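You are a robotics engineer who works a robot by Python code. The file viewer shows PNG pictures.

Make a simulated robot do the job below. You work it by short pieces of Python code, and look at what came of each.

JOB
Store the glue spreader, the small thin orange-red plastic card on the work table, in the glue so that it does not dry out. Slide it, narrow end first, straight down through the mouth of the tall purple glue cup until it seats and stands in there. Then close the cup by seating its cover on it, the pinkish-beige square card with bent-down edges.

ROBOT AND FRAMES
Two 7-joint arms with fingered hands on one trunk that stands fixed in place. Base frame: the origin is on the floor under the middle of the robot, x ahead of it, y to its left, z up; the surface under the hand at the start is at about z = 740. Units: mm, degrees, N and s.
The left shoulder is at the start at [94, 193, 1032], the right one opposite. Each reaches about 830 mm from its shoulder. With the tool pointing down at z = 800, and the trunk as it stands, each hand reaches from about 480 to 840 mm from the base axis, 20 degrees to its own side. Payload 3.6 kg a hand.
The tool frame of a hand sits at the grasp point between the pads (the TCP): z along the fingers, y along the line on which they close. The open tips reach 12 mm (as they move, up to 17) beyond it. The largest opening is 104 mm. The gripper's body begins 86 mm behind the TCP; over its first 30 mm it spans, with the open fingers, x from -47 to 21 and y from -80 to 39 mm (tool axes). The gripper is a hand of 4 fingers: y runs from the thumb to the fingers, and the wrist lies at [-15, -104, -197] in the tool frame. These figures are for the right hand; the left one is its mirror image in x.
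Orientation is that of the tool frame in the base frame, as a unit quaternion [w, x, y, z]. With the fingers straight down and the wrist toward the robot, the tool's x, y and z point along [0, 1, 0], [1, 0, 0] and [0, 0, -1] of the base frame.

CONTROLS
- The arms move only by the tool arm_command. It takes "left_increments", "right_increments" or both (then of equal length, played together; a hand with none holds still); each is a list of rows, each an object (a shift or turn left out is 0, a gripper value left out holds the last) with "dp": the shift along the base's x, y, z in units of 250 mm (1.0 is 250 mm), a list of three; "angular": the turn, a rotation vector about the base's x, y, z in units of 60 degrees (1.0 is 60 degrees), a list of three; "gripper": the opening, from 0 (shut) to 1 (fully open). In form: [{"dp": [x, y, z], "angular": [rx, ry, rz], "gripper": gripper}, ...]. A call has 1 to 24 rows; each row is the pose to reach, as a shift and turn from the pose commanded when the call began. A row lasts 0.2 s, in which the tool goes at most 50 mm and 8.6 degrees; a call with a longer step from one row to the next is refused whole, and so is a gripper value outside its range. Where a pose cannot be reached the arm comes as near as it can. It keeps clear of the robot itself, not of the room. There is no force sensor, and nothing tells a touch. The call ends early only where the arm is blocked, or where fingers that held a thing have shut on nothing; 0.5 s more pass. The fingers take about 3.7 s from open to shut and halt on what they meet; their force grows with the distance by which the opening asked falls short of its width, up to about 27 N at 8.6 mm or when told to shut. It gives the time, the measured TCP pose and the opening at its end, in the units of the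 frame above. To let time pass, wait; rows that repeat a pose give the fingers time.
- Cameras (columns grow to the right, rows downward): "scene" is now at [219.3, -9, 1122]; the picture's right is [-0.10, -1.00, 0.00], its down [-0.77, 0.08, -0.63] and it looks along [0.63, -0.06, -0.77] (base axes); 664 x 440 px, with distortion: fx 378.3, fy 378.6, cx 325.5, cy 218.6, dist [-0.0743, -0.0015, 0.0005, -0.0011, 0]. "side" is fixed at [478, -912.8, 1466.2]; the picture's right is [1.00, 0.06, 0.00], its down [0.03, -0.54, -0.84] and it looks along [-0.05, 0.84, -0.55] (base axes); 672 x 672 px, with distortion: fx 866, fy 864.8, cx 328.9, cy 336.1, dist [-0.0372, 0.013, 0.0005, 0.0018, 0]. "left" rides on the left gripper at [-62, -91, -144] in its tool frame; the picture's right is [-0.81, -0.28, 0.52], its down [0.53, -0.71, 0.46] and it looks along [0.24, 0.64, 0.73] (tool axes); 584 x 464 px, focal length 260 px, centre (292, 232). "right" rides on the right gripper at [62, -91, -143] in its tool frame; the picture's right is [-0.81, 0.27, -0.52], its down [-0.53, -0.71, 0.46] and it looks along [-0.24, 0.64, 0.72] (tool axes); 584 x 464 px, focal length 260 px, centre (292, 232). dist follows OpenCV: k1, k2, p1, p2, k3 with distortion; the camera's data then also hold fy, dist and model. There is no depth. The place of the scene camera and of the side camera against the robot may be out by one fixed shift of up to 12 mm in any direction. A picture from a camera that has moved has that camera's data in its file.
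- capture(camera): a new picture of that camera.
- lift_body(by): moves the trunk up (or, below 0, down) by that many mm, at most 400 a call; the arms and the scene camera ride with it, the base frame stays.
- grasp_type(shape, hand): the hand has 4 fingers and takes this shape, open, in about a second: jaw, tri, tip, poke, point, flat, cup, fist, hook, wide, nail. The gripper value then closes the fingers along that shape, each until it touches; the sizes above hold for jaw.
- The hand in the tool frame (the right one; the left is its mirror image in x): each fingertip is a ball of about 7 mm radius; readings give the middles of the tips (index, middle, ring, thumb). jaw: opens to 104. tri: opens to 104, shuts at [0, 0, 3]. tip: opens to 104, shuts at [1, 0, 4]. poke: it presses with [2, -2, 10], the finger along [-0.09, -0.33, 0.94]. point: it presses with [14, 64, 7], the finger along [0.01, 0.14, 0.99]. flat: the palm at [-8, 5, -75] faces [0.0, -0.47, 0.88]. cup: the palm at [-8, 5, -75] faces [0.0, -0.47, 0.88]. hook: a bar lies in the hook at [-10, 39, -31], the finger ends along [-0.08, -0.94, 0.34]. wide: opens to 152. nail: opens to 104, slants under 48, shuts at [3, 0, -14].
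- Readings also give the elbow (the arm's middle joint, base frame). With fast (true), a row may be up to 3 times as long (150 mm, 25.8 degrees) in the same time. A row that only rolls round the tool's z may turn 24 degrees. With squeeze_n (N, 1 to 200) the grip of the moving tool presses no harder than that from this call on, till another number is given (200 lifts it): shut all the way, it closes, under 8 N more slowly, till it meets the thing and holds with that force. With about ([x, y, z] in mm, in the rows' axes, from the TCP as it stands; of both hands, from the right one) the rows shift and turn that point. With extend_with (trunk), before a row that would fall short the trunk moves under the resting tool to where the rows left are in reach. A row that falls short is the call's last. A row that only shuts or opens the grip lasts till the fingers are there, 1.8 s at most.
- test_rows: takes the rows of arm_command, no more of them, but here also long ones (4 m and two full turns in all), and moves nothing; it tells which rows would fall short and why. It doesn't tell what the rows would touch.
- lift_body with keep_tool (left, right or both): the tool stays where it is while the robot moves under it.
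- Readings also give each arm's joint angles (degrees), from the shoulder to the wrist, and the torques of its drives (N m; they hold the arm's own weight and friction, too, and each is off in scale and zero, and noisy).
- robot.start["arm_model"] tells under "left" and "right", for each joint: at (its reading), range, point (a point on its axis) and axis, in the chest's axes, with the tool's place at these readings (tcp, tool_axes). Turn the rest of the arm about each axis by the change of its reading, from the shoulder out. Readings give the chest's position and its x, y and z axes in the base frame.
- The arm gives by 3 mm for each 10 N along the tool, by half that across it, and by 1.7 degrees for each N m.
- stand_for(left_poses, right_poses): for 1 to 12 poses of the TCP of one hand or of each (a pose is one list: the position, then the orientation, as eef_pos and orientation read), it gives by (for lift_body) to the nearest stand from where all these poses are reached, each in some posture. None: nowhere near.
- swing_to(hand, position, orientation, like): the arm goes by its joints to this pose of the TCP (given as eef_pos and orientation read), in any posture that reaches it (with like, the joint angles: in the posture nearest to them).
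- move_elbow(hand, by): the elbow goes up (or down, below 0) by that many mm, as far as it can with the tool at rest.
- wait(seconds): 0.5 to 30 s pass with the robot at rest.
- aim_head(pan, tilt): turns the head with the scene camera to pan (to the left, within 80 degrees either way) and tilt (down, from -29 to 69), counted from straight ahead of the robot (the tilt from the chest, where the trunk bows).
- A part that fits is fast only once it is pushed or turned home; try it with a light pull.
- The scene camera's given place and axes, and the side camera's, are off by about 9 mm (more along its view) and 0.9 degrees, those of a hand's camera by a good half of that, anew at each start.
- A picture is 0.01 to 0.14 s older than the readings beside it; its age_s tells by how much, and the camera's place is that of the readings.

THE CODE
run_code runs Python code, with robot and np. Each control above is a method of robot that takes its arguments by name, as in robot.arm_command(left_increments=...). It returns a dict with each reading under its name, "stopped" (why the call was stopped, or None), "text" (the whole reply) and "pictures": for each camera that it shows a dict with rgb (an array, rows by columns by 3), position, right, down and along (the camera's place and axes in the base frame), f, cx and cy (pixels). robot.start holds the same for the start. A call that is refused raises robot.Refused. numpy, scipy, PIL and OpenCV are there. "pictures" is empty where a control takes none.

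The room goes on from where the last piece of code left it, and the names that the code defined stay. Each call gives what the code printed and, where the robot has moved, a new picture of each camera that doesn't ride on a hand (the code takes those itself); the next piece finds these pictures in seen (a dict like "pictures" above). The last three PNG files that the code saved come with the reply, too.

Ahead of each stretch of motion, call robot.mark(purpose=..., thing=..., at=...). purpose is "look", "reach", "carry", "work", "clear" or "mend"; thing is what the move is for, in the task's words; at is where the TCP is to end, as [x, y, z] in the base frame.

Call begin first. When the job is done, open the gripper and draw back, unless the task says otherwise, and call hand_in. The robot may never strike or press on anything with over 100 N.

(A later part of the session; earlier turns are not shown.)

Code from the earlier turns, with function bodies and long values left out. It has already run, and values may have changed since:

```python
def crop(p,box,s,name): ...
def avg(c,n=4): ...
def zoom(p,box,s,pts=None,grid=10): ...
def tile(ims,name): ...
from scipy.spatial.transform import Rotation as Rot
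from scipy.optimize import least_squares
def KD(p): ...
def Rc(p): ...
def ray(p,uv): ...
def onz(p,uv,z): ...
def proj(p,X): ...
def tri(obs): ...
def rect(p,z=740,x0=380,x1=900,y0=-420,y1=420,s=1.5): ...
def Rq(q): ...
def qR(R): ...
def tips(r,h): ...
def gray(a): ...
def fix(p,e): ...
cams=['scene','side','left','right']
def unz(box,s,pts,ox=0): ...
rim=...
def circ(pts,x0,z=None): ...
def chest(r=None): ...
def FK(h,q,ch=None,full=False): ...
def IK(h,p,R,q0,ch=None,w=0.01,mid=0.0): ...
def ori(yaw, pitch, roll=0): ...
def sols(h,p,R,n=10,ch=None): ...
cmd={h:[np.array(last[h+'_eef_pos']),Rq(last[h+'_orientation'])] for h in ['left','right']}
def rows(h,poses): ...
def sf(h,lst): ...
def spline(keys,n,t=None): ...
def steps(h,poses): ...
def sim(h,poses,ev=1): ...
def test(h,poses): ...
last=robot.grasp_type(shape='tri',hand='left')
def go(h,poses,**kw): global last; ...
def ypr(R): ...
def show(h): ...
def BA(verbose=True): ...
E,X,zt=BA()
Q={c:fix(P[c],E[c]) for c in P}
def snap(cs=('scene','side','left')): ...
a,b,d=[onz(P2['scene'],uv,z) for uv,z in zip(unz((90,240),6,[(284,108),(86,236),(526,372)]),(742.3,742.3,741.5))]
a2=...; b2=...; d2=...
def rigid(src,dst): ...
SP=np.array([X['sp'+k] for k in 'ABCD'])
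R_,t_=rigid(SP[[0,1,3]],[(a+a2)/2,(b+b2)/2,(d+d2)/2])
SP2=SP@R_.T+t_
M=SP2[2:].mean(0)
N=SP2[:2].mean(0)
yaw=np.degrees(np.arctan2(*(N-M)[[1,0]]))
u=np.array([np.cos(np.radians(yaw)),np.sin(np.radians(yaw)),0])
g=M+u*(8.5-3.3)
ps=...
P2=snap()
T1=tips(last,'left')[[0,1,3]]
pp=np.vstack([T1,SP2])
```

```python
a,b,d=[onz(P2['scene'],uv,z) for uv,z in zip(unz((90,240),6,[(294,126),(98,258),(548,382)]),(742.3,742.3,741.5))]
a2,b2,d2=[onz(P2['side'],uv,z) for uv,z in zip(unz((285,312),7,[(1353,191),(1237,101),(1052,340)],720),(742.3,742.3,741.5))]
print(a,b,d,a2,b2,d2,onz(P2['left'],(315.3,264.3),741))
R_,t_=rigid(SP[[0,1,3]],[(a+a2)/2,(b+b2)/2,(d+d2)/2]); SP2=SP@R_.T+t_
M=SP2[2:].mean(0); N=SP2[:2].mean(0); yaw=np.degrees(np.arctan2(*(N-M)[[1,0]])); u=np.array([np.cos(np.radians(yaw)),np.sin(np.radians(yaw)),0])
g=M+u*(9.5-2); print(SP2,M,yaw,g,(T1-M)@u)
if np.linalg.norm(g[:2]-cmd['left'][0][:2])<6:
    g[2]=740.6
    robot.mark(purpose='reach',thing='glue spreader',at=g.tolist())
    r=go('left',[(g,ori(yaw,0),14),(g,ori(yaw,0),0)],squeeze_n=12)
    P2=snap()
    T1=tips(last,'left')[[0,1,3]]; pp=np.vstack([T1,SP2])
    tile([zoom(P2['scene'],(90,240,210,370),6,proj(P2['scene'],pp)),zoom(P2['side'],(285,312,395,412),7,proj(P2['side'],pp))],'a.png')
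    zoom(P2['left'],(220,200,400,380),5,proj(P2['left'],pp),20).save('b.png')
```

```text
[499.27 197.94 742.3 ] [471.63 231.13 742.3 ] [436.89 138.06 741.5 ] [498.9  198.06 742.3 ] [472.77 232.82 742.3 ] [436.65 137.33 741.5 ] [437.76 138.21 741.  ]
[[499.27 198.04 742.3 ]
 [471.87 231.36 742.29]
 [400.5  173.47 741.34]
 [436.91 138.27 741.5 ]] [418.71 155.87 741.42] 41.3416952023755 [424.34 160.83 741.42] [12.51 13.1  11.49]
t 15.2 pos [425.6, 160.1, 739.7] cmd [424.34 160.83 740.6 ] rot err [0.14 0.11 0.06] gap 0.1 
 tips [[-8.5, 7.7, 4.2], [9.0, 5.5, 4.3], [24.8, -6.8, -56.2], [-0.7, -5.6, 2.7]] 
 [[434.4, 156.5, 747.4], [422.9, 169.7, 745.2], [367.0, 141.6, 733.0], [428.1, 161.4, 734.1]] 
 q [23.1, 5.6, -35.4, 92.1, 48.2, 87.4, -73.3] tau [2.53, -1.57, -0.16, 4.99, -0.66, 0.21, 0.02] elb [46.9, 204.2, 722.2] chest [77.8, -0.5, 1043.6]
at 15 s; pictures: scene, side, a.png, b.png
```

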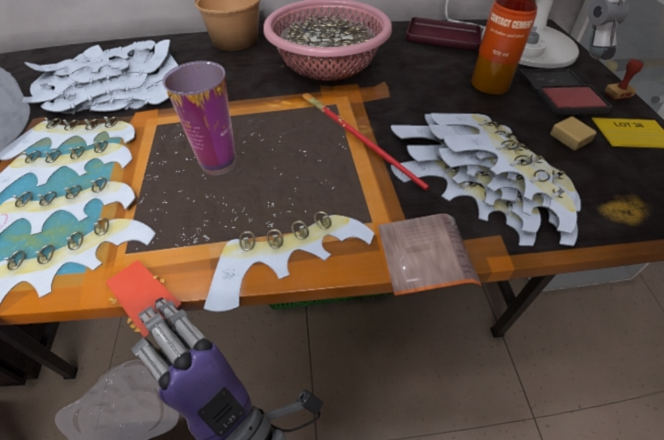

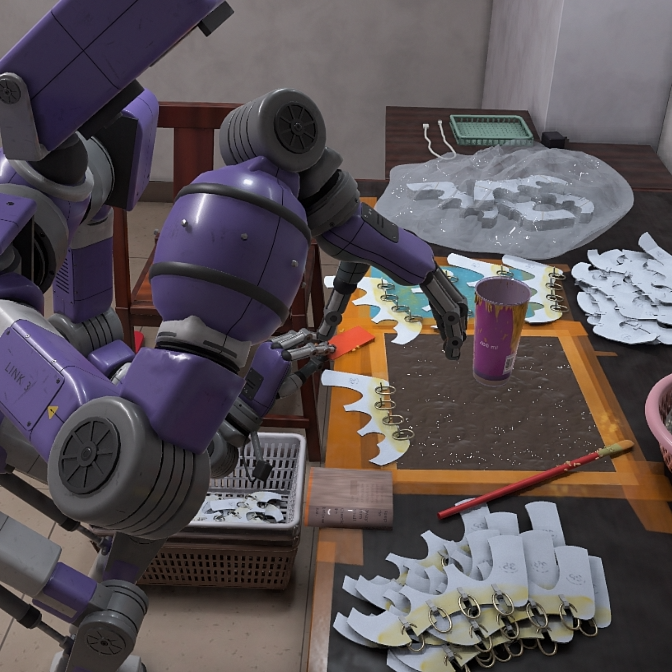

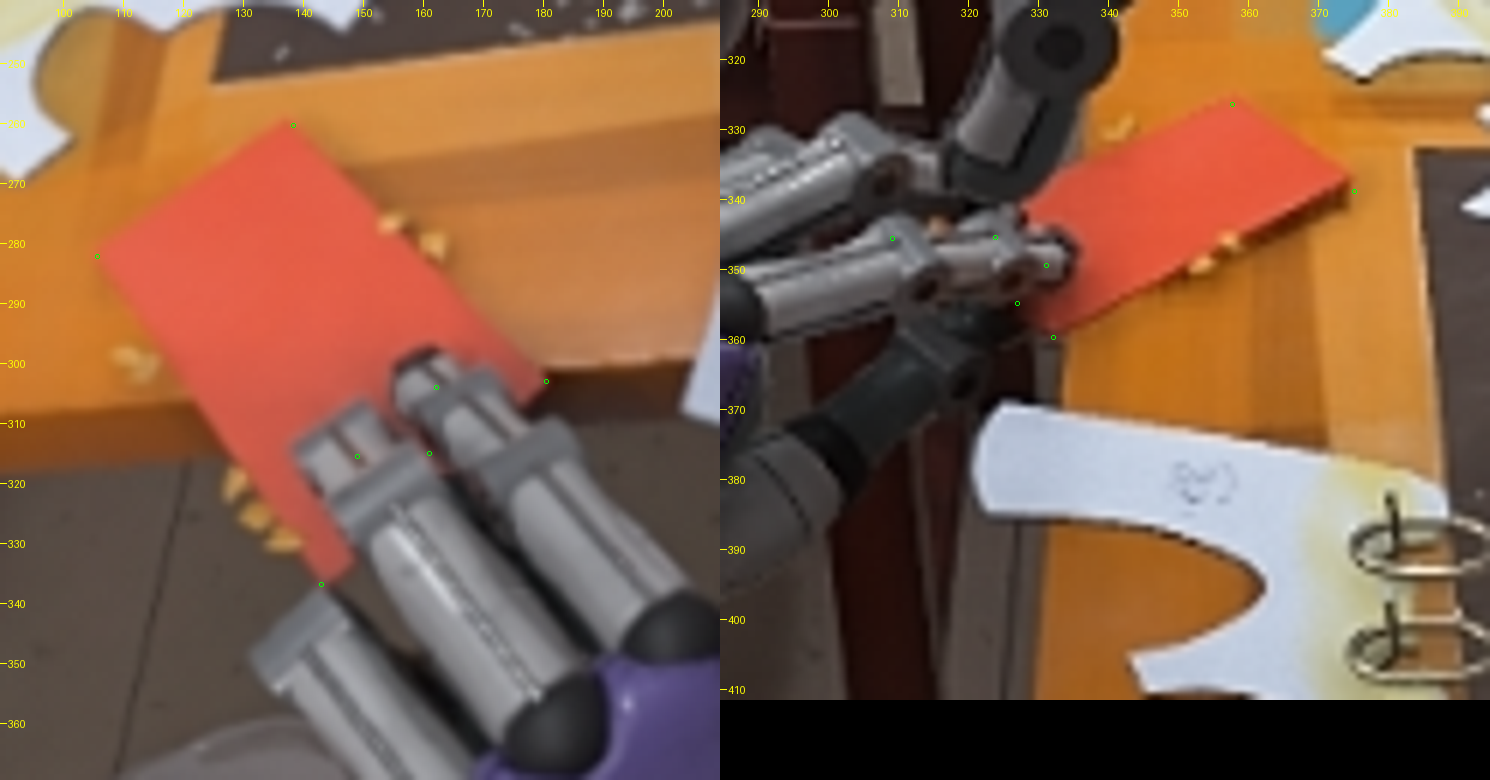

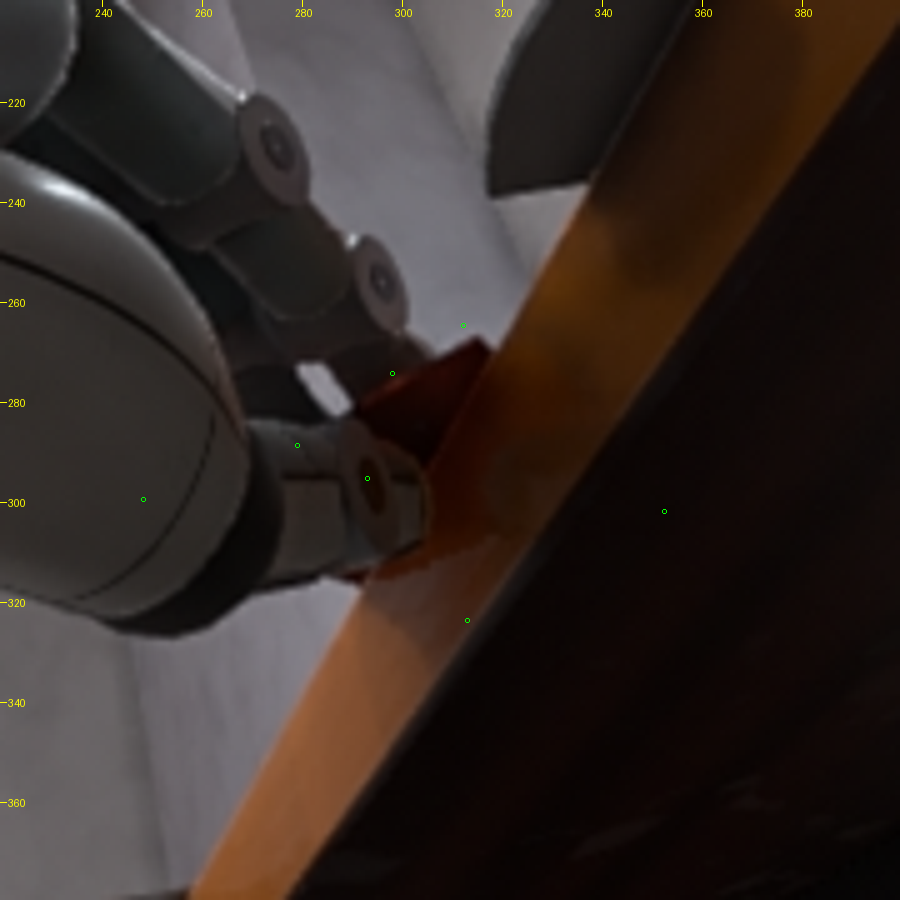

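```python
p0=cmd['left'][0]
full=spline([[*p0,yaw,0,0],[p0[0]+2,p0[1]+3,772,38,0,0],[462,185,825,18,6,0],[545,205,905,-15,38,0],[612,160,985,-12,70,0],[662,114,992,0,90,0]],28,[0,4,9,16,23,28])
sim('left',full,2); test('left',full[1::2]); print(steps('left',full))
robot.mark(purpose='carry',thing='glue spreader',at=[665.5,114,860])
r=go('left',full[:9])
P2=snap()
T1=tips(last,'left')[[0,1,3]]
tile([zoom(P2['scene'],(50,150,190,320),5,proj(P2['scene'],T1)),zoom(P2['side'],(315,262,435,362),7,proj(P2['side'],T1))],'a.png')
zoom(P2['left'],(220,200,400,380),5,proj(P2['left'],T1),20).save('b.png')
```

```text
2 [425. 162. 755.] [ 22.   7. -35.  97.  48.  85. -75.] 0.0 [ 40. 212. 724. 265.  45. 651.]
4 [426. 164. 772.] [ 21.   9. -35. 102.  49.  81. -76.] 0.0 [ 34. 223. 726. 262.  54. 668.]
6 [435. 171. 792.] [ 19.  13. -34. 109.  53.  74. -76.] 0.0 [ 28. 248. 731. 258.  77. 692.]
8 [453. 181. 814.] [ 18.  21. -32. 119.  61.  64. -75.] 0.0 [ 26. 288. 741. 258. 116. 724.]
10 [472. 189. 836.] [ 18.  28. -27. 127.  74.  52. -76.] 0.0 [ 29. 326. 756. 263. 156. 762.]
12 [495. 196. 859.] [ 19.  40. -20. 135. 101.  41. -83.] 0.0 [ 48. 384. 788. 276. 208. 817.]
14 [521. 202. 882.] [ 28.  61. -17. 139. 134.  39. -88.] 0.0 [ 99. 460. 869. 304. 257. 881.]
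16 [545. 205. 905.] [ 51.  75. -29. 138. 163.  38. -93.] 0.0 [142. 490. 949. 337. 276. 944.]
18 [565. 199. 932.] [ 166.   72. -146.  134.  163.   43.  -66.] 21.5 [ 197.  483. 1086.  365.  272.  982.]
20 [584. 185. 960.] [ 167.   65. -146.  127.  163.   35.  -59.] 71.0 [ 220.  469. 1109.  402.  275.  995.]
22 [602. 168. 980.] [ 169.   55. -146.  112.  163.   17.  -46.] 110.1 [ 250.  440. 1143.  467.  285. 1030.]
24 [622. 152. 987.] [ 169.   47. -123.  109.   71.  -47.   62.] 0.1 [ 274.  404. 1176.  473.  196. 1149.]
26 [642. 134. 991.] [ 163.   39. -116.   96.   82.  -57.   56.] 0.0 [ 310.  368. 1177.  514.  163. 1172.]
28 [662. 114. 992.] [ 158.   29. -111.   81.   89.  -66.   53.] 0.0 [ 342.  322. 1172.  558.  129. 1189.]
(np.float64(36.49396070057083), np.float64(15.341658067200049)) left hand would fall short: row 9, 10, 11, 12, 13, 14 (row 9: joint 5 at its end (1 is at the shoulder); short by 30.0 mm and 8.0 degrees; another posture of the arm reaches the last pose; with extend_with the robot looks for a place from which the rows are in reach)
left fingertips at the last pose, as now bent (base frame): [[670.0, 105.0, 987.0], [669.0, 123.0, 987.0], [656.0, 139.0, 1047.0], [657.0, 114.0, 988.0]]
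(np.float64(18.32583063690134), np.float64(7.9406026370486265))
t 17.5 pos [463.5, 185.5, 823.9] cmd [462. 185. 825.] rot err [-0.2   0.01  0.22] gap 0.1 
 tips [[-8.3, 5.9, 3.9], [9.0, 5.5, 4.3], [25.5, -4.9, -65.3], [-0.1, -6.0, 2.8]] 
 [[470.4, 179.0, 829.4], [465.3, 195.6, 828.9], [393.4, 189.3, 825.8], [465.6, 186.1, 817.6]] 
 q [19.7, 26.1, -32.2, 122.3, 68.4, 60.9, -75.6] tau [2.59, 2.08, 1.3, 5.1, -0.85, 0.39, 0.05] elb [34.2, 316.5, 749.6] chest [77.8, -0.6, 1043.9]
at 17 s; pictures: scene, side, a.png, b.png
```

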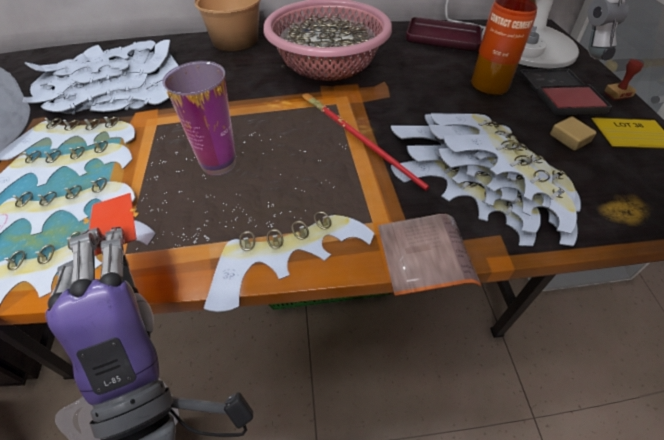

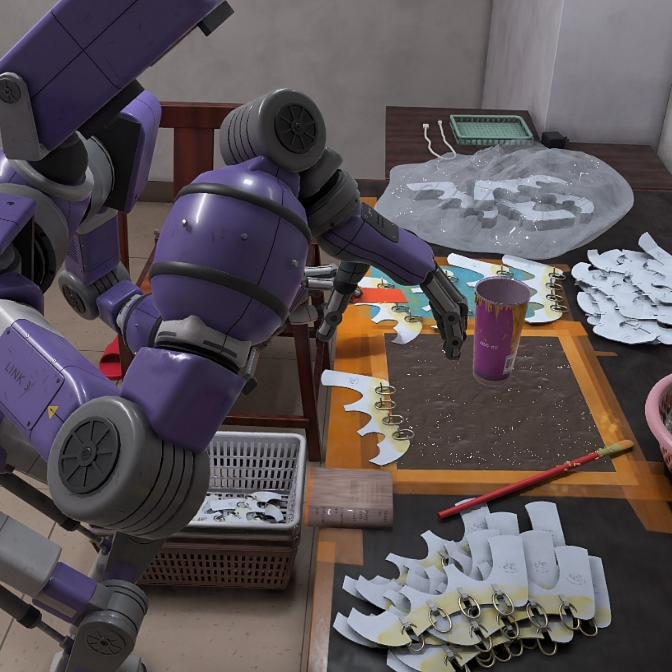

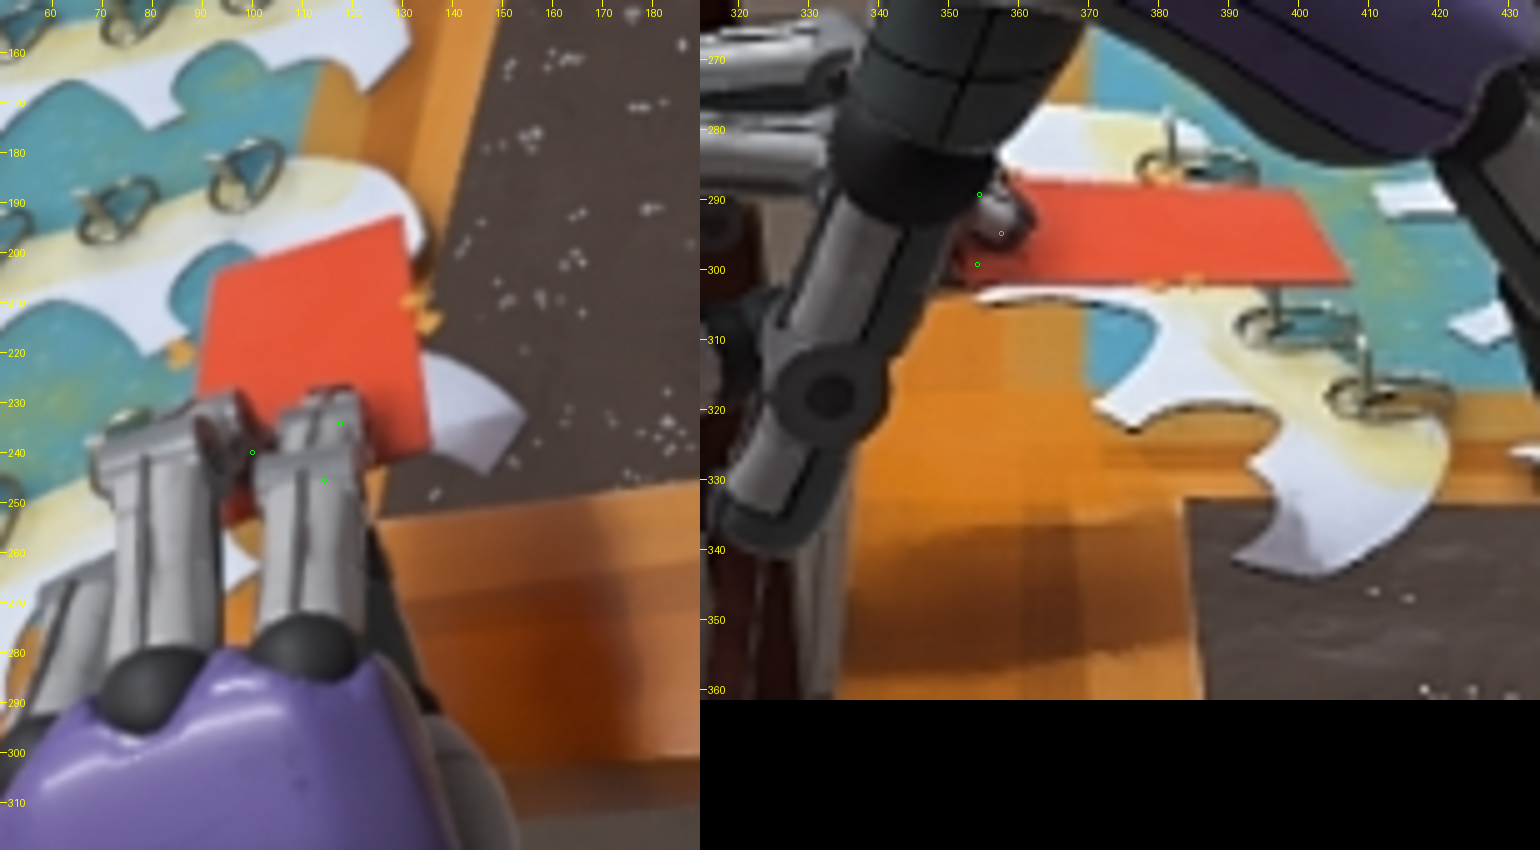

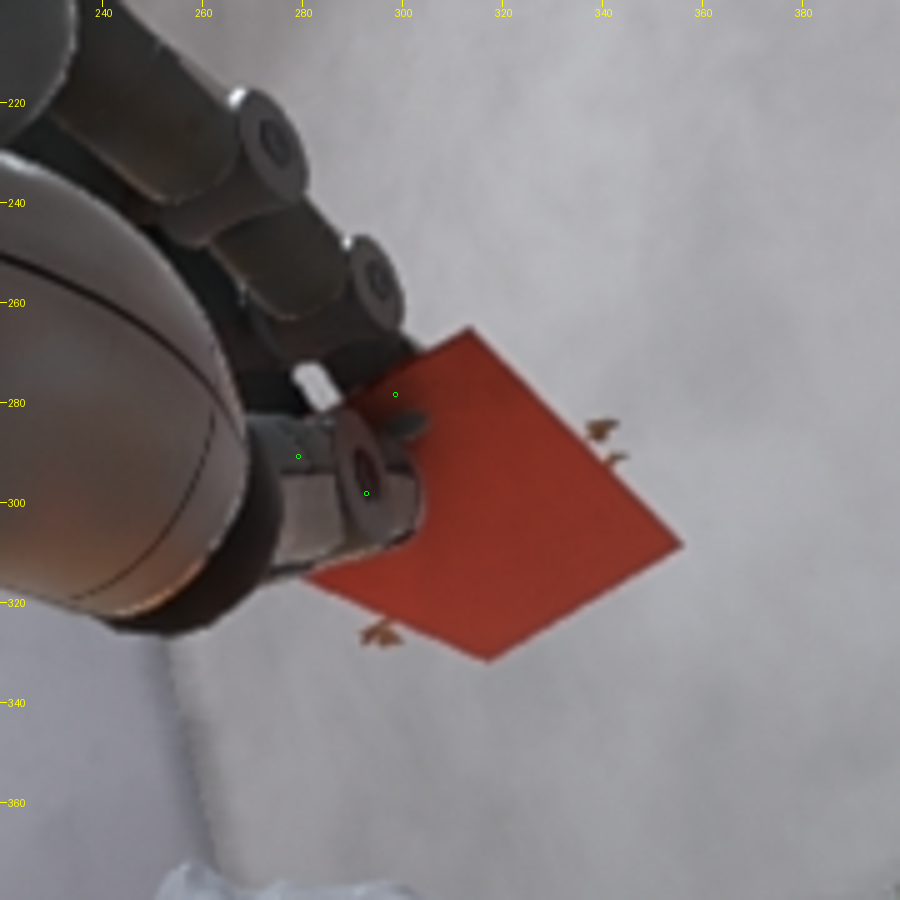

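```python
Rl=Rq(last['left_orientation']); pl=np.array(last['left_eef_pos'])
sc=unz((50,150),5,[(403,213),(212,270),(431,450)]); sd_=unz((315,262),7,[(1354,285),(1296,191)],700); lf=unz((220,200),5,[(685,545),(489,663),(469,325)])
ca=tri([(P2['scene'],sc[0]),(P2['side'],sd_[0]),(P2['left'],lf[0])]); cb=tri([(P2['scene'],sc[1]),(P2['side'],sd_[1]),(P2['left'],lf[1])]); cd=tri([(P2['scene'],sc[2]),(P2['left'],lf[2])])
print(ca,cb,cd)
R_,t_=rigid(SP[[0,1,3]],[ca[0],cb[0],cd[0]]); SPt=(SP@R_.T+t_-pl)@Rl; print(SPt)
q0=np.array(last['left_joint angles'])
for yw in [0,-20]:
  q1,e=IK('left',np.array([668,114,990.]),ori(yw,85),np.array([100,25,-30,90,60,-80,20.])); print(q1,e)
  path=[]
  for s in np.linspace(0,1,19)[1:]:
    T,RT,pts,ax=FK('left',q0+(q1-q0)*s,full=True); path.append((T,RT))
    print(round(s,2),T.round(),ypr(RT).round(),'tip',(T+RT@SPt[:2].mean(0)).round(),'wr',pts[5].round(),'el',pts[3].round())
  test('left',path)
```

```text
(array([545.  , 189.99, 813.08]), [np.float64(0.3), np.float64(1.0), np.float64(1.1)]) (array([533.8 , 232.12, 811.23]), [np.float64(0.5), np.float64(1.1), np.float64(1.4)]) (array([464.09, 159.66, 826.94]), [np.float64(0.7), np.float64(0.7)])
[[-21.23  -2.5   79.49]
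 [ 21.85  -3.86  81.21]
 [ 26.28   0.68 -10.47]
 [-24.2    2.08  -6.72]]
[115.64  22.47 -43.96  85.74  40.54 -99.85  38.35] 0.007998381056738028
0.06 [492. 145. 837.] [ 8.  4. -0.] tip [571. 156. 829.] wr [288. 133. 747.] el [ 62. 314. 745.]
0.11 [516. 106. 849.] [-2.  3.  1.] tip [596. 103. 842.] wr [314. 132. 755.] el [ 89. 313. 743.]
0.17 [535.  69. 857.] [-12.   4.   3.] tip [614.  54. 849.] wr [340. 131. 767.] el [115. 312. 743.]
0.22 [551.  36. 863.] [-20.   6.   5.] tip [626.   9. 851.] wr [365. 129. 780.] el [142. 310. 746.]
0.28 [565.   7. 865.] [-28.   9.   6.] tip [635. -29. 849.] wr [390. 129. 796.] el [168. 309. 751.]
0.33 [578. -16. 865.] [-34.  14.   7.] tip [642. -58. 842.] wr [414. 128. 814.] el [194. 308. 759.]
0.39 [590. -33. 863.] [-39.  20.   8.] tip [648. -79. 832.] wr [436. 127. 835.] el [219. 307. 768.]
0.44 [601. -44. 860.] [-42.  27.   7.] tip [654. -92. 822.] wr [457. 126. 858.] el [243. 305. 781.]
0.5 [614. -49. 859.] [-45.  34.   6.] tip [660. -95. 811.] wr [476. 126. 883.] el [266. 304. 795.]
0.56 [626. -47. 858.] [-46.  41.   5.] tip [667. -89. 803.] wr [494. 126. 910.] el [287. 303. 812.]
0.61 [638. -40. 861.] [-46.  48.   3.] tip [674. -77. 799.] wr [509. 125. 939.] el [307. 301. 830.]
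0.67 [650. -27. 867.] [-45.  55.   1.] tip [681. -58. 799.] wr [523. 125. 969.] el [325. 300. 850.]
0.72 [661. -10. 877.] [-43.  62.  -2.] tip [686. -34. 804.] wr [ 533.  126. 1001.] el [341. 299. 872.]
0.78 [669.  11. 891.] [-40.  68.  -5.] tip [690.  -6. 815.] wr [ 542.  126. 1035.] el [355. 298. 895.]
0.83 [675.  35. 910.] [-35.  74.  -7.] tip [691.  24. 832.] wr [ 547.  126. 1069.] el [367. 296. 920.]
0.89 [677.  61. 933.] [-27.  78.  -8.] tip [689.  55. 854.] wr [ 550.  127. 1105.] el [377. 295. 945.]
0.94 [675.  87. 960.] [-17.  82.  -6.] tip [682.  85. 880.] wr [ 550.  128. 1141.] el [384. 294. 971.]
1.0 [668. 114. 990.] [-0. 85. -0.] tip [672. 114. 910.] wr [ 547.  129. 1177.] el [389. 293. 998.]
(np.float64(51.448709192672084), np.float64(10.622837254758734)) every row is in reach
left fingertips at the last pose, as now bent (base frame): [[675.0, 106.0, 986.0], [675.0, 123.0, 986.0], [658.0, 139.0, 1054.0], [664.0, 114.0, 986.0]]
[113.74  24.47 -38.87  83.11  51.55 -93.01  17.87] 0.0007394413770661952
0.06 [493. 150. 835.] [9. 4. 1.] tip [572. 163. 826.] wr [288. 135. 746.] el [ 62. 315. 746.]
0.11 [519. 116. 845.] [-0.  4.  2.] tip [599. 116. 837.] wr [315. 135. 754.] el [ 88. 314. 744.]
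0.17 [540.  84. 853.] [-8.  4.  4.] tip [620.  73. 844.] wr [342. 136. 764.] el [114. 314. 744.]
0.22 [559.  55. 858.] [-16.   6.   6.] tip [636.  33. 847.] wr [368. 137. 777.] el [140. 313. 747.]
0.28 [576.  29. 862.] [-23.   9.   8.] tip [649.  -0. 846.] wr [393. 138. 793.] el [166. 312. 752.]
0.33 [591.   8. 864.] [-28.  13.  10.] tip [660. -28. 842.] wr [418. 139. 811.] el [191. 312. 759.]
0.39 [605.  -7. 865.] [-33.  18.  11.] tip [669. -48. 837.] wr [441. 141. 831.] el [215. 311. 769.]
0.44 [618. -18. 865.] [-37.  24.  11.] tip [677. -60. 830.] wr [463. 142. 854.] el [239. 311. 781.]
0.5 [631. -23. 866.] [-39.  30.  11.] tip [684. -65. 823.] wr [483. 144. 879.] el [261. 310. 795.]
0.56 [643. -23. 868.] [-41.  37.  11.] tip [691. -63. 818.] wr [501. 146. 906.] el [282. 309. 811.]
0.61 [654. -18. 872.] [-42.  43.  10.] tip [697. -54. 815.] wr [518. 148. 935.] el [302. 309. 829.]
0.67 [664.  -8. 879.] [-42.  50.   9.] tip [701. -40. 816.] wr [532. 151. 966.] el [319. 308. 848.]
0.72 [672.   7. 889.] [-41.  57.   7.] tip [704. -20. 820.] wr [543. 153. 999.] el [335. 308. 869.]
0.78 [678.  24. 903.] [-39.  63.   5.] tip [704.   4. 830.] wr [ 552.  156. 1033.] el [349. 307. 892.]
0.83 [681.  44. 920.] [-36.  69.   3.] tip [702.  30. 843.] wr [ 558.  159. 1068.] el [361. 306. 915.]
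0.89 [681.  67. 940.] [-32.  75.   1.] tip [696.  57. 862.] wr [ 562.  163. 1104.] el [371. 306. 940.]
0.94 [676.  90. 964.] [-27.  80.  -0.] tip [686.  86. 884.] wr [ 562.  166. 1140.] el [378. 305. 965.]
1.0 [668. 114. 990.] [-20.  85.  -0.] tip [672. 113. 910.] wr [ 559.  170. 1177.] el [384. 305. 991.]
(np.float64(47.8384543929543), np.float64(9.459770655385146)) every row is in reach
left fingertips at the last pose, as now bent (base frame): [[672.0, 105.0, 986.0], [678.0, 121.0, 986.0], [668.0, 142.0, 1054.0], [665.0, 116.0, 986.0]]
at 17 s; pictures: scene, side
```

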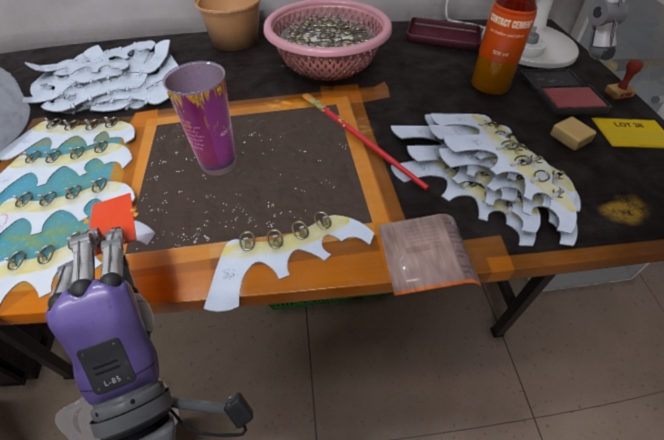

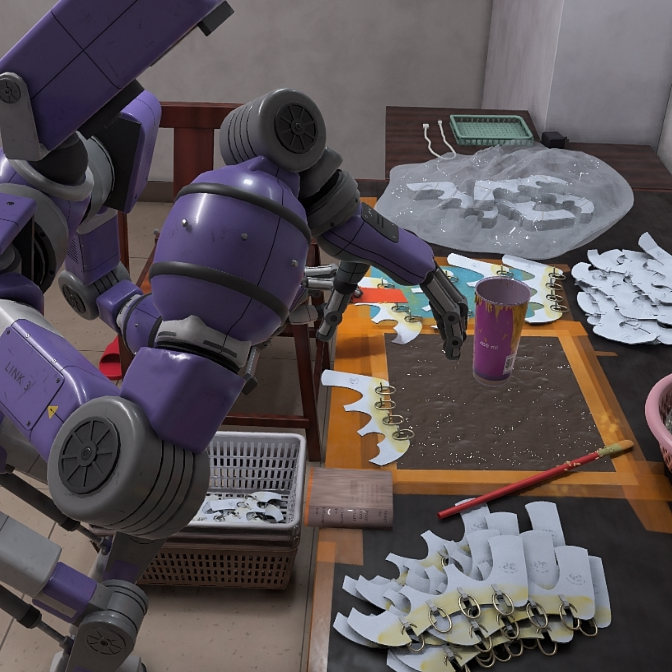

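```python
ax_t=SPt[:2].mean(0)-SPt[2:].mean(0); ax_t/=np.linalg.norm(ax_t); print(ax_t)
q1,e=IK('left',np.array([665.5,114,985.]),ori(-20,87),np.array([105,28,-35,90,58,-88,15.])); print(q1,e)
def f(q):
    T,RT=FK('left',q); return np.r_[T-[555,180,925],q[5]*3,0.3*(q-(0.6*q0+0.4*q1))]
qm=least_squares(f,0.6*q0+0.4*q1).x; print(qm)
from scipy.interpolate import CubicSpline
def jpath(h,qs,ts,n):
    cs=CubicSpline(ts,qs,bc_type='natural'); ss=np.linspace(0,1,200); F=[FK(h,cs(s)) for s in ss]
    L=np.r_[0,np.cumsum([np.hypot(np.linalg.norm(a[0]-b[0])/40,np.degrees(Rot.from_matrix(a[1]@b[1].T).magnitude())/8) for a,b in zip(F,F[1:])])]
    return [FK(h,cs(s),full=True) for s in np.interp(np.linspace(0,L[-1],n+1)[1:],L,ss)]
jp=jpath('left',[q0,qm,q1],[0,.42,1],20)
for T,RT,pts,ax in jp:
    tp=T+RT@SPt[:2].mean(0); print(T.round(),ypr(RT).round(),'tip',tp.round(),round(np.hypot(tp[0]-665.5,tp[1]-114)),'wr',pts[5].round(),'el',pts[3].round())
path=[j[:2] for j in jp]; test('left',path)
```

```text
[-0.01 -0.05  1.  ]
[114.2   24.13 -39.59  82.    52.22 -94.15  17.77] 0.0005930592601244544
[ 32.26  35.05  -3.18 126.55  61.57   0.13 -38.6 ]
[478. 189. 844.] [14.  4.  1.] tip [555. 208. 836.] 145 wr [276. 157. 753.] el [ 40. 324. 753.]
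[490. 192. 865.] [9. 2. 3.] tip [570. 205. 860.] 132 wr [290. 180. 767.] el [ 44. 334. 757.]
[502. 193. 885.] [4. 1. 5.] tip [582. 200. 881.] 119 wr [302. 203. 785.] el [ 50. 343. 761.]
[514. 192. 903.] [-1.  1.  8.] tip [594. 192. 899.] 106 wr [315. 226. 805.] el [ 58. 352. 765.]
[526. 189. 916.] [-6.  3. 11.] tip [605. 182. 909.] 91 wr [329. 246. 827.] el [ 69. 361. 769.]
[540. 185. 924.] [-11.   7.  13.] tip [618. 171. 912.] 74 wr [343. 262. 849.] el [ 85. 367. 772.]
[555. 180. 925.] [-15.  12.  14.] tip [631. 161. 906.] 58 wr [360. 273. 869.] el [104. 370. 774.]
[572. 173. 922.] [-18.  17.  14.] tip [644. 150. 896.] 42 wr [378. 279. 887.] el [127. 370. 776.]
[588. 165. 918.] [-21.  23.  13.] tip [657. 139. 884.] 27 wr [397. 281. 903.] el [151. 369. 780.]
[604. 156. 914.] [-25.  28.  11.] tip [668. 128. 873.] 14 wr [417. 279. 919.] el [176. 366. 785.]
[619. 146. 910.] [-28.  34.   8.] tip [677. 116. 863.] 11 wr [438. 275. 936.] el [202. 362. 792.]
[632. 135. 908.] [-31.  40.   5.] tip [684. 105. 855.] 20 wr [459. 269. 955.] el [229. 357. 803.]
[644. 124. 908.] [-35.  46.   2.] tip [688.  94. 848.] 31 wr [480. 260. 976.] el [256. 352. 817.]
[654. 114. 910.] [-38.  52.  -2.] tip [691.  85. 845.] 39 wr [ 500.  249. 1001.] el [283. 345. 835.]
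[661. 105. 915.] [-41.  58.  -6.] tip [691.  79. 845.] 43 wr [ 518.  235. 1028.] el [309. 338. 857.]
[667. 100. 924.] [-43.  65. -10.] tip [689.  78. 850.] 43 wr [ 534.  220. 1058.] el [332. 330. 883.]
[669.  98. 936.] [-44.  71. -14.] tip [685.  82. 859.] 37 wr [ 547.  205. 1089.] el [352. 323. 911.]
[670. 101. 950.] [-44.  77. -16.] tip [680.  90. 871.] 28 wr [ 555.  191. 1120.] el [367. 316. 939.]
[669. 106. 967.] [-39.  83. -15.] tip [674. 101. 887.] 15 wr [ 561.  178. 1149.] el [377. 309. 967.]
[665. 114. 985.] [-20.  87.  -0.] tip [667. 114. 905.] 1 wr [ 563.  167. 1177.] el [385. 303. 993.]
(np.float64(25.141234225487793), np.float64(6.964151281475961)) every row is in reach
left fingertips at the last pose, as now bent (base frame): [[670.0, 105.0, 981.0], [675.0, 121.0, 981.0], [667.0, 141.0, 1049.0], [662.0, 116.0, 981.0]]
at 17 s; pictures: scene, side
```

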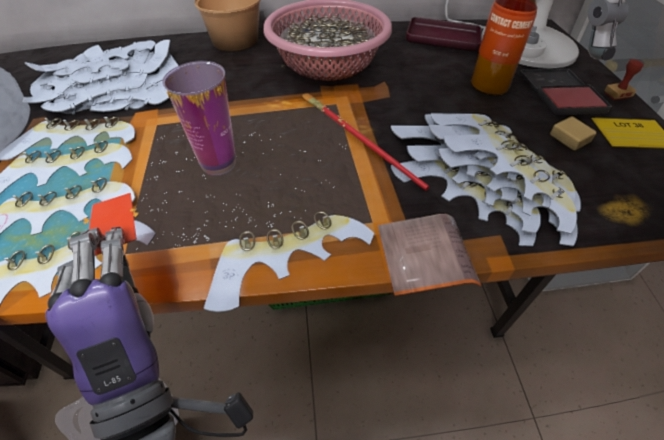

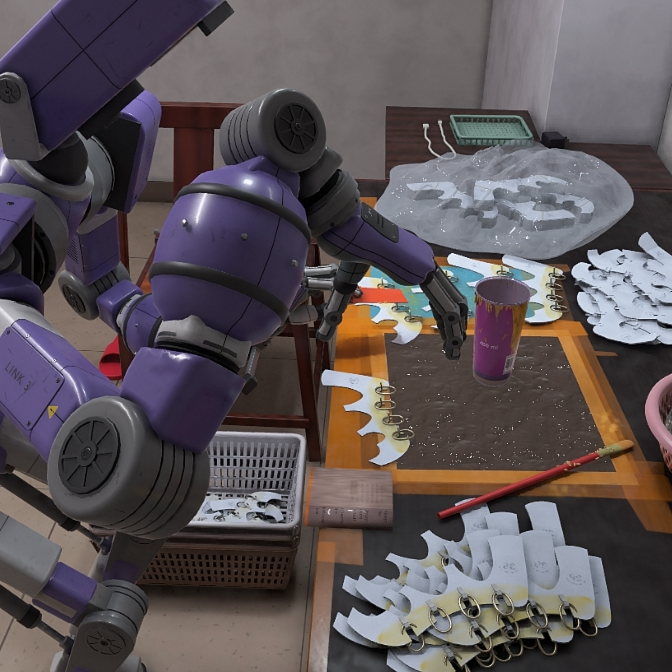

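```python
ps=spline([[462,185,825,18,6,0],[514,192,903,-2,3,8],[552,182,935,-16,12,13],[610,150,980,-21,45,6],[665.5,114,985,-10,87,0]],19,[0,4,7,12.5,19])
ok=True
for p,R,_ in ps:
    c=p+SPt@R.T; dd=np.hypot(c[:,0]-665.5,c[:,1]-114); print(p.round(),c[:,2].min().round(),dd.min().round(),end=' | ')
    if dd.min()<70 and c[:,2].min()<900: ok=False
t=robot.test_rows(left_increments=rows('left',ps))['text']; print(steps('left',ps),t)
if ok and t.startswith('every'):
    robot.mark(purpose='carry',thing='glue spreader',at=[665.5,114,985])
    r=go('left',ps)
    P3r={c:avg(c) for c in cams}; P3={c:fix(P3r[c],E[c]) for c in cams}; S3=last
    Rl=Rq(last['left_orientation']); pl=np.array(last['left_eef_pos'])
    an=np.radians(np.arange(0,360,30)); RIM=np.c_[665.6+38.8*np.cos(an),114+38.8*np.sin(an),an*0+883.2]
    pp=np.vstack([tips(last,'left'),pl+SPt@Rl.T,RIM])
    tile([zoom(P3['side'],(440,130,580,320),5,proj(P3['side'],pp)),zoom(P3['scene'],(120,0,260,190),5,proj(P3['scene'],pp))],'a.png')
    zoom(P3['left'],(220,200,480,464),4,proj(P3['left'],pp),20).save('b.png')
```

```text
[475. 189. 848.] 839.0 130.0 | [488. 191. 869.] 861.0 117.0 | [501. 192. 888.] 879.0 104.0 | [514. 192. 903.] 893.0 91.0 | [527. 190. 915.] 903.0 78.0 | [540. 186. 926.] 908.0 65.0 | [552. 182. 935.] 911.0 53.0 | [563. 177. 945.] 916.0 43.0 | [574. 172. 955.] 919.0 34.0 | [585. 165. 965.] 922.0 26.0 | [595. 159. 973.] 923.0 20.0 | [605. 153. 979.] 922.0 15.0 | [615. 147. 981.] 919.0 13.0 | [624. 142. 982.] 915.0 11.0 | [633. 136. 983.] 911.0 11.0 | [642. 130. 984.] 908.0 13.0 | [650. 125. 984.] 906.0 15.0 | [658. 119. 985.] 904.0 18.0 | [665. 114. 985.] 904.0 21.0 | (np.float64(27.13182527822803), np.float64(7.622174640191712)) every row is in reach
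left fingertips at the last pose, as now bent (base frame): [[671.0, 105.0, 981.0], [674.0, 122.0, 981.0], [663.0, 140.0, 1049.0], [662.0, 115.0, 981.0]]
t 22.4 pos [668.2, 114.1, 984.3] cmd [665.5 114.  985. ] rot err [ 0.3   0.37 -0.06] gap 0.1 
 tips [[-8.3, 5.9, 3.9], [9.0, 5.5, 4.3], [25.0, -4.0, -65.1], [-0.1, -6.0, 2.8]] 
 [[672.7, 104.9, 980.6], [675.4, 122.0, 980.3], [665.7, 139.7, 1049.3], [662.4, 115.0, 981.2]] 
 q [108.1, 12.8, -24.8, 83.1, 30.6, -105.5, 17.4] tau [17.85, 0.84, 3.84, 3.35, -0.14, 0.8, -0.07] elb [394.4, 248.8, 962.4] chest [78.0, -0.3, 1043.2]
at 22 s; pictures: scene, side, a.png, b.png
```

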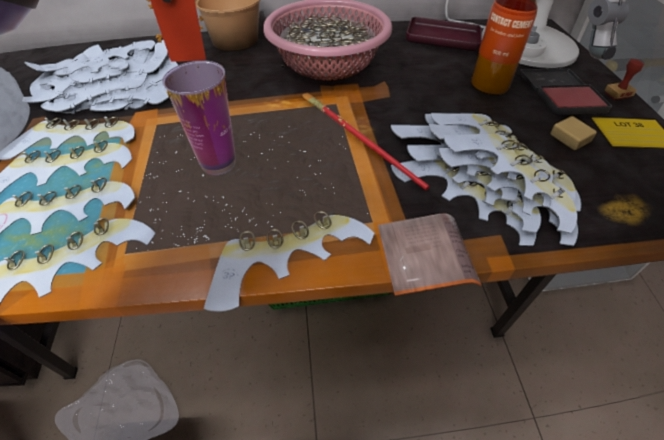

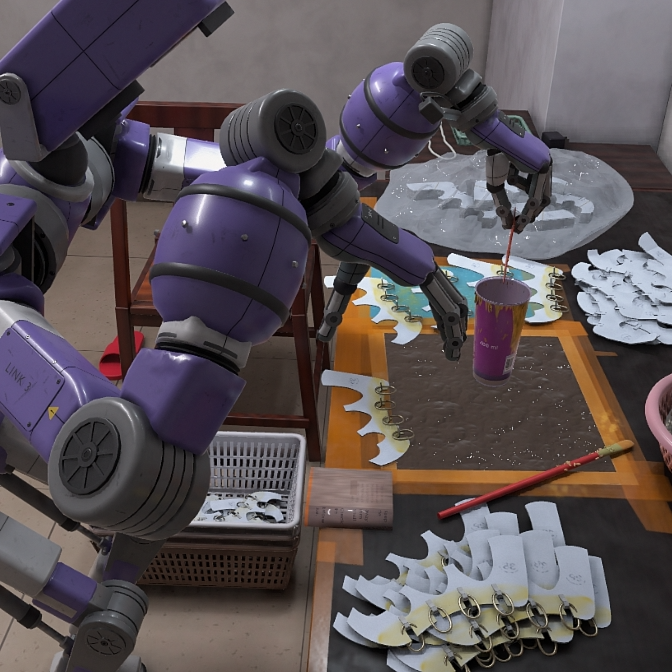

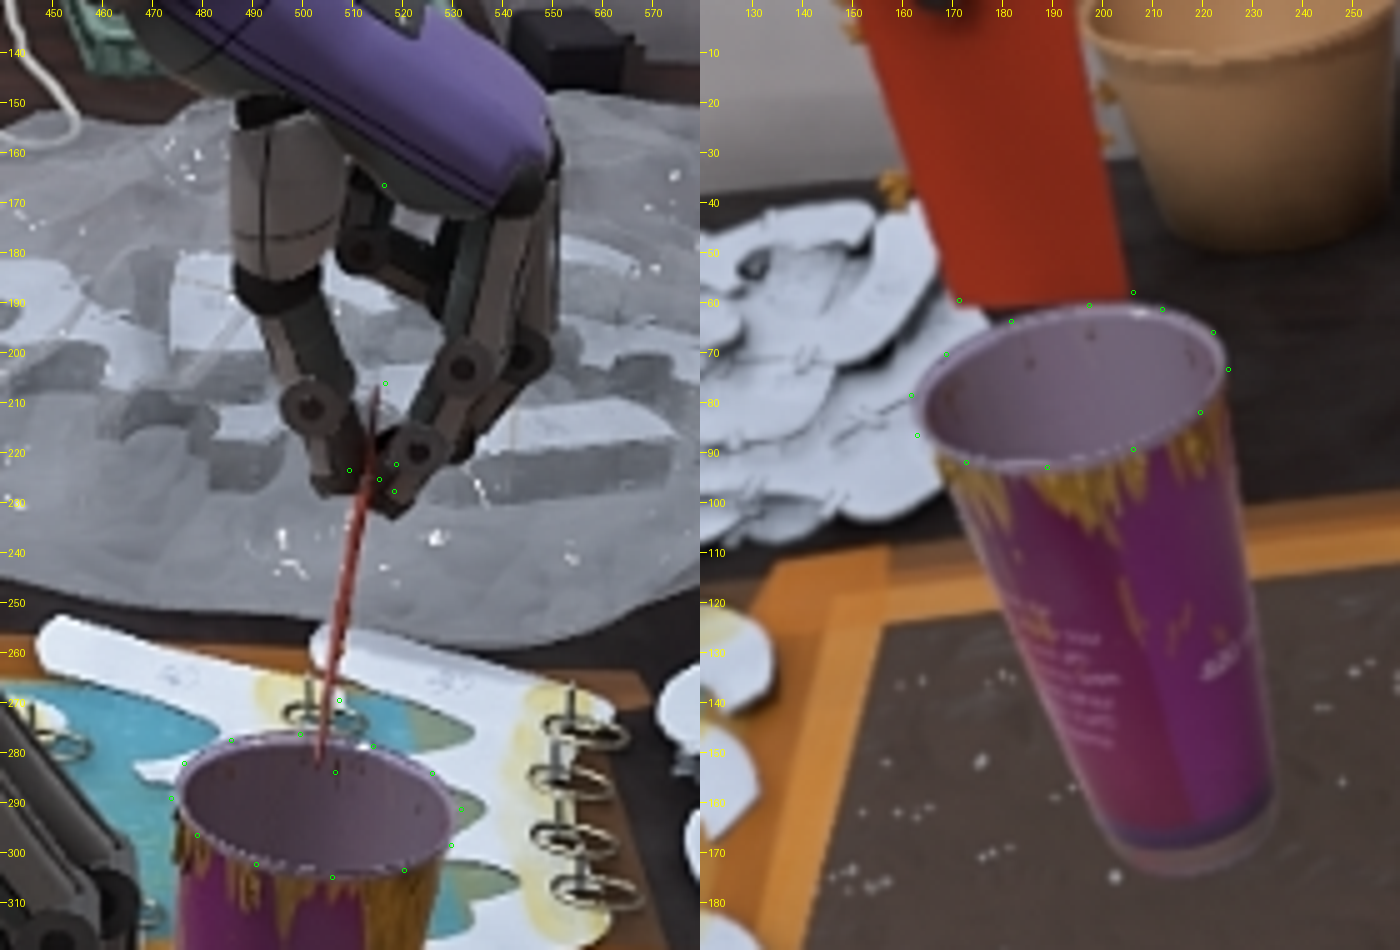

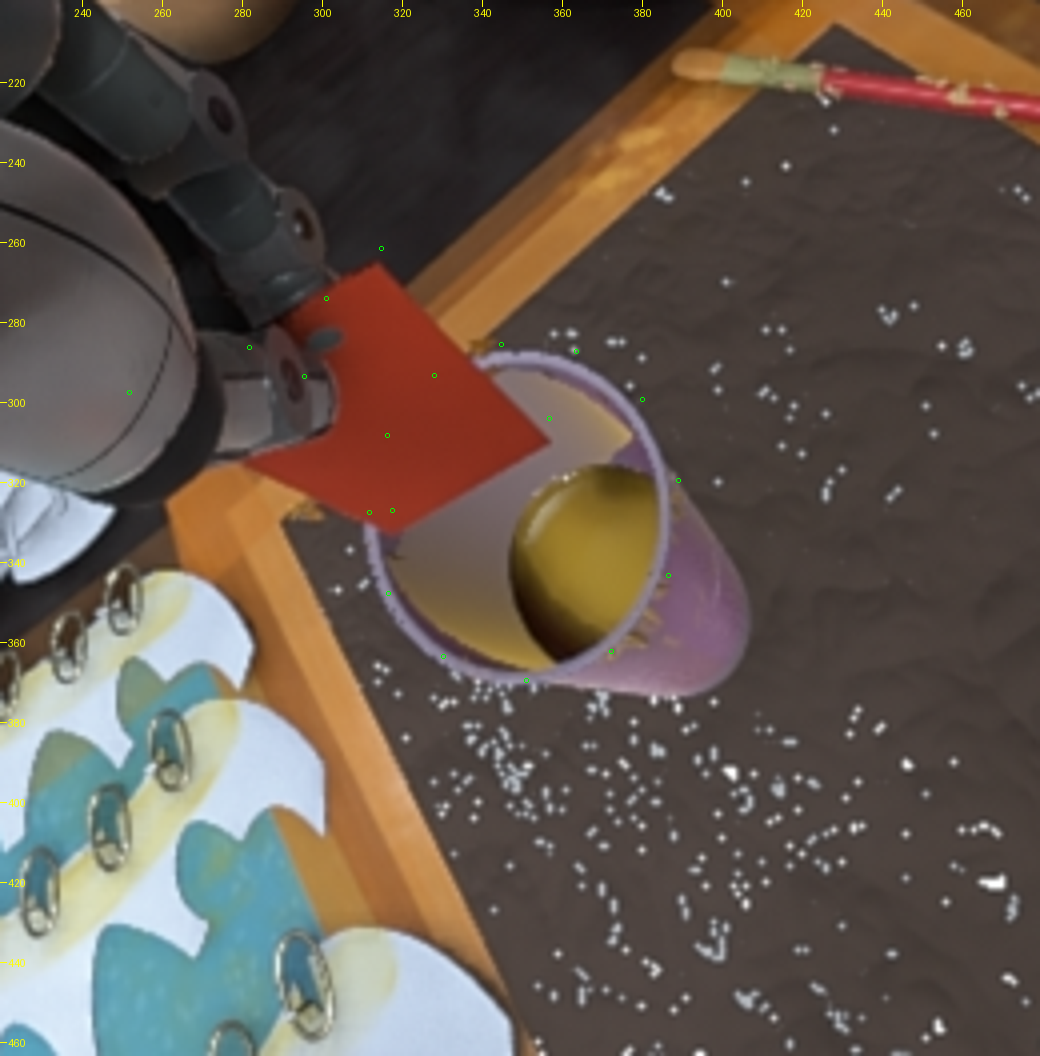

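```python
r=robot.capture(camera='left'); print(r['text'][:600])
print((np.array(P3r['left']['position'])-pl)@Rl)
ca=tri([(P3['scene'],(205.3,60)),(P3['side'],(503.2,282.6)),(P3['left'],(357.2,309.6))]); cb=tri([(P3['scene'],(170.6,61)),(P3['left'],(317.6,333))])
print(ca,cb)
Q['l3']=P3['left']
rim3={'l3':unz((220,200),4,[(470,357),(530,350),(600,374),(650,432),(669,510),(655,590),(610,652),(530,683),(450,668),(390,612),(364,535)])}
print(circ(rim3,[665,114,38,883],883.2)); print(circ({**rim,**rim3},[665,114,38,883]))
gl={'l3':unz((220,200),4,[(650,472),(600,464),(545,490),(514,540),(509,580),(522,625),(555,663)])}
for z in [760,780,790,800,810]: print(z,circ(gl,[665,114,28,z],z))
print(circ({'l3':unz((220,200),4,[(742,580),(751,625),(735,670),(690,697)])},[665,114,25,742],742))
# finger joints in the tool frame
for n,uv,xt in [('midPIP',(544,200.5),2),('idxPIP',(531.7,203.3),-21),('idxDIP',(523.3,220),-18),('thIP',(501.8,211),-9)]:
    o,d=ray(P3['side'],uv); o=(o-cmd['left'][0])@Rl; d=d@Rl; print(n,o+d*(xt-o[0])/d[0])
zoom(P3['left'],(300,275,415,385),9).save('a.png'); zoom(P3['right'],(0,0,140,170),6).save('b.png')
```

```text
taken
[ -60.43  -92.32 -145.05]
(array([661.39,  95.06, 904.92]), [np.float64(1.2), np.float64(0.5), np.float64(0.8)]) (array([667.17, 137.16, 903.93]), [np.float64(1.2), np.float64(1.2)])
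(array([665.69, 116.31,  38.51, 883.  ]), np.float64(0.19940981448848663))
(array([665.97, 114.74,  38.76, 882.95]), np.float64(1.1078898619594963))
760 (array([679.05, 122.59,  35.02, 760.  ]), np.float64(0.37891843255566066))
780 (array([672.66, 119.65,  33.11, 780.  ]), np.float64(0.3582970222136017))
790 (array([669.46, 118.18,  32.16, 790.  ]), np.float64(0.347986317474058))
800 (array([666.27, 116.7 ,  31.21, 800.  ]), np.float64(0.3376756121532181))
810 (array([663.07, 115.23,  30.25, 810.  ]), np.float64(0.32736490668147505))
(array([665.4 , 116.7 ,  26.61, 742.  ]), np.float64(0.0027068637759299443))
midPIP [  2.    36.71 -30.84]
idxPIP [-21.    21.93 -36.01]
idxDIP [-18.    13.72 -11.39]
thIP [ -9.   -13.91 -17.6 ]
at 22 s; pictures: a.png, b.png
```

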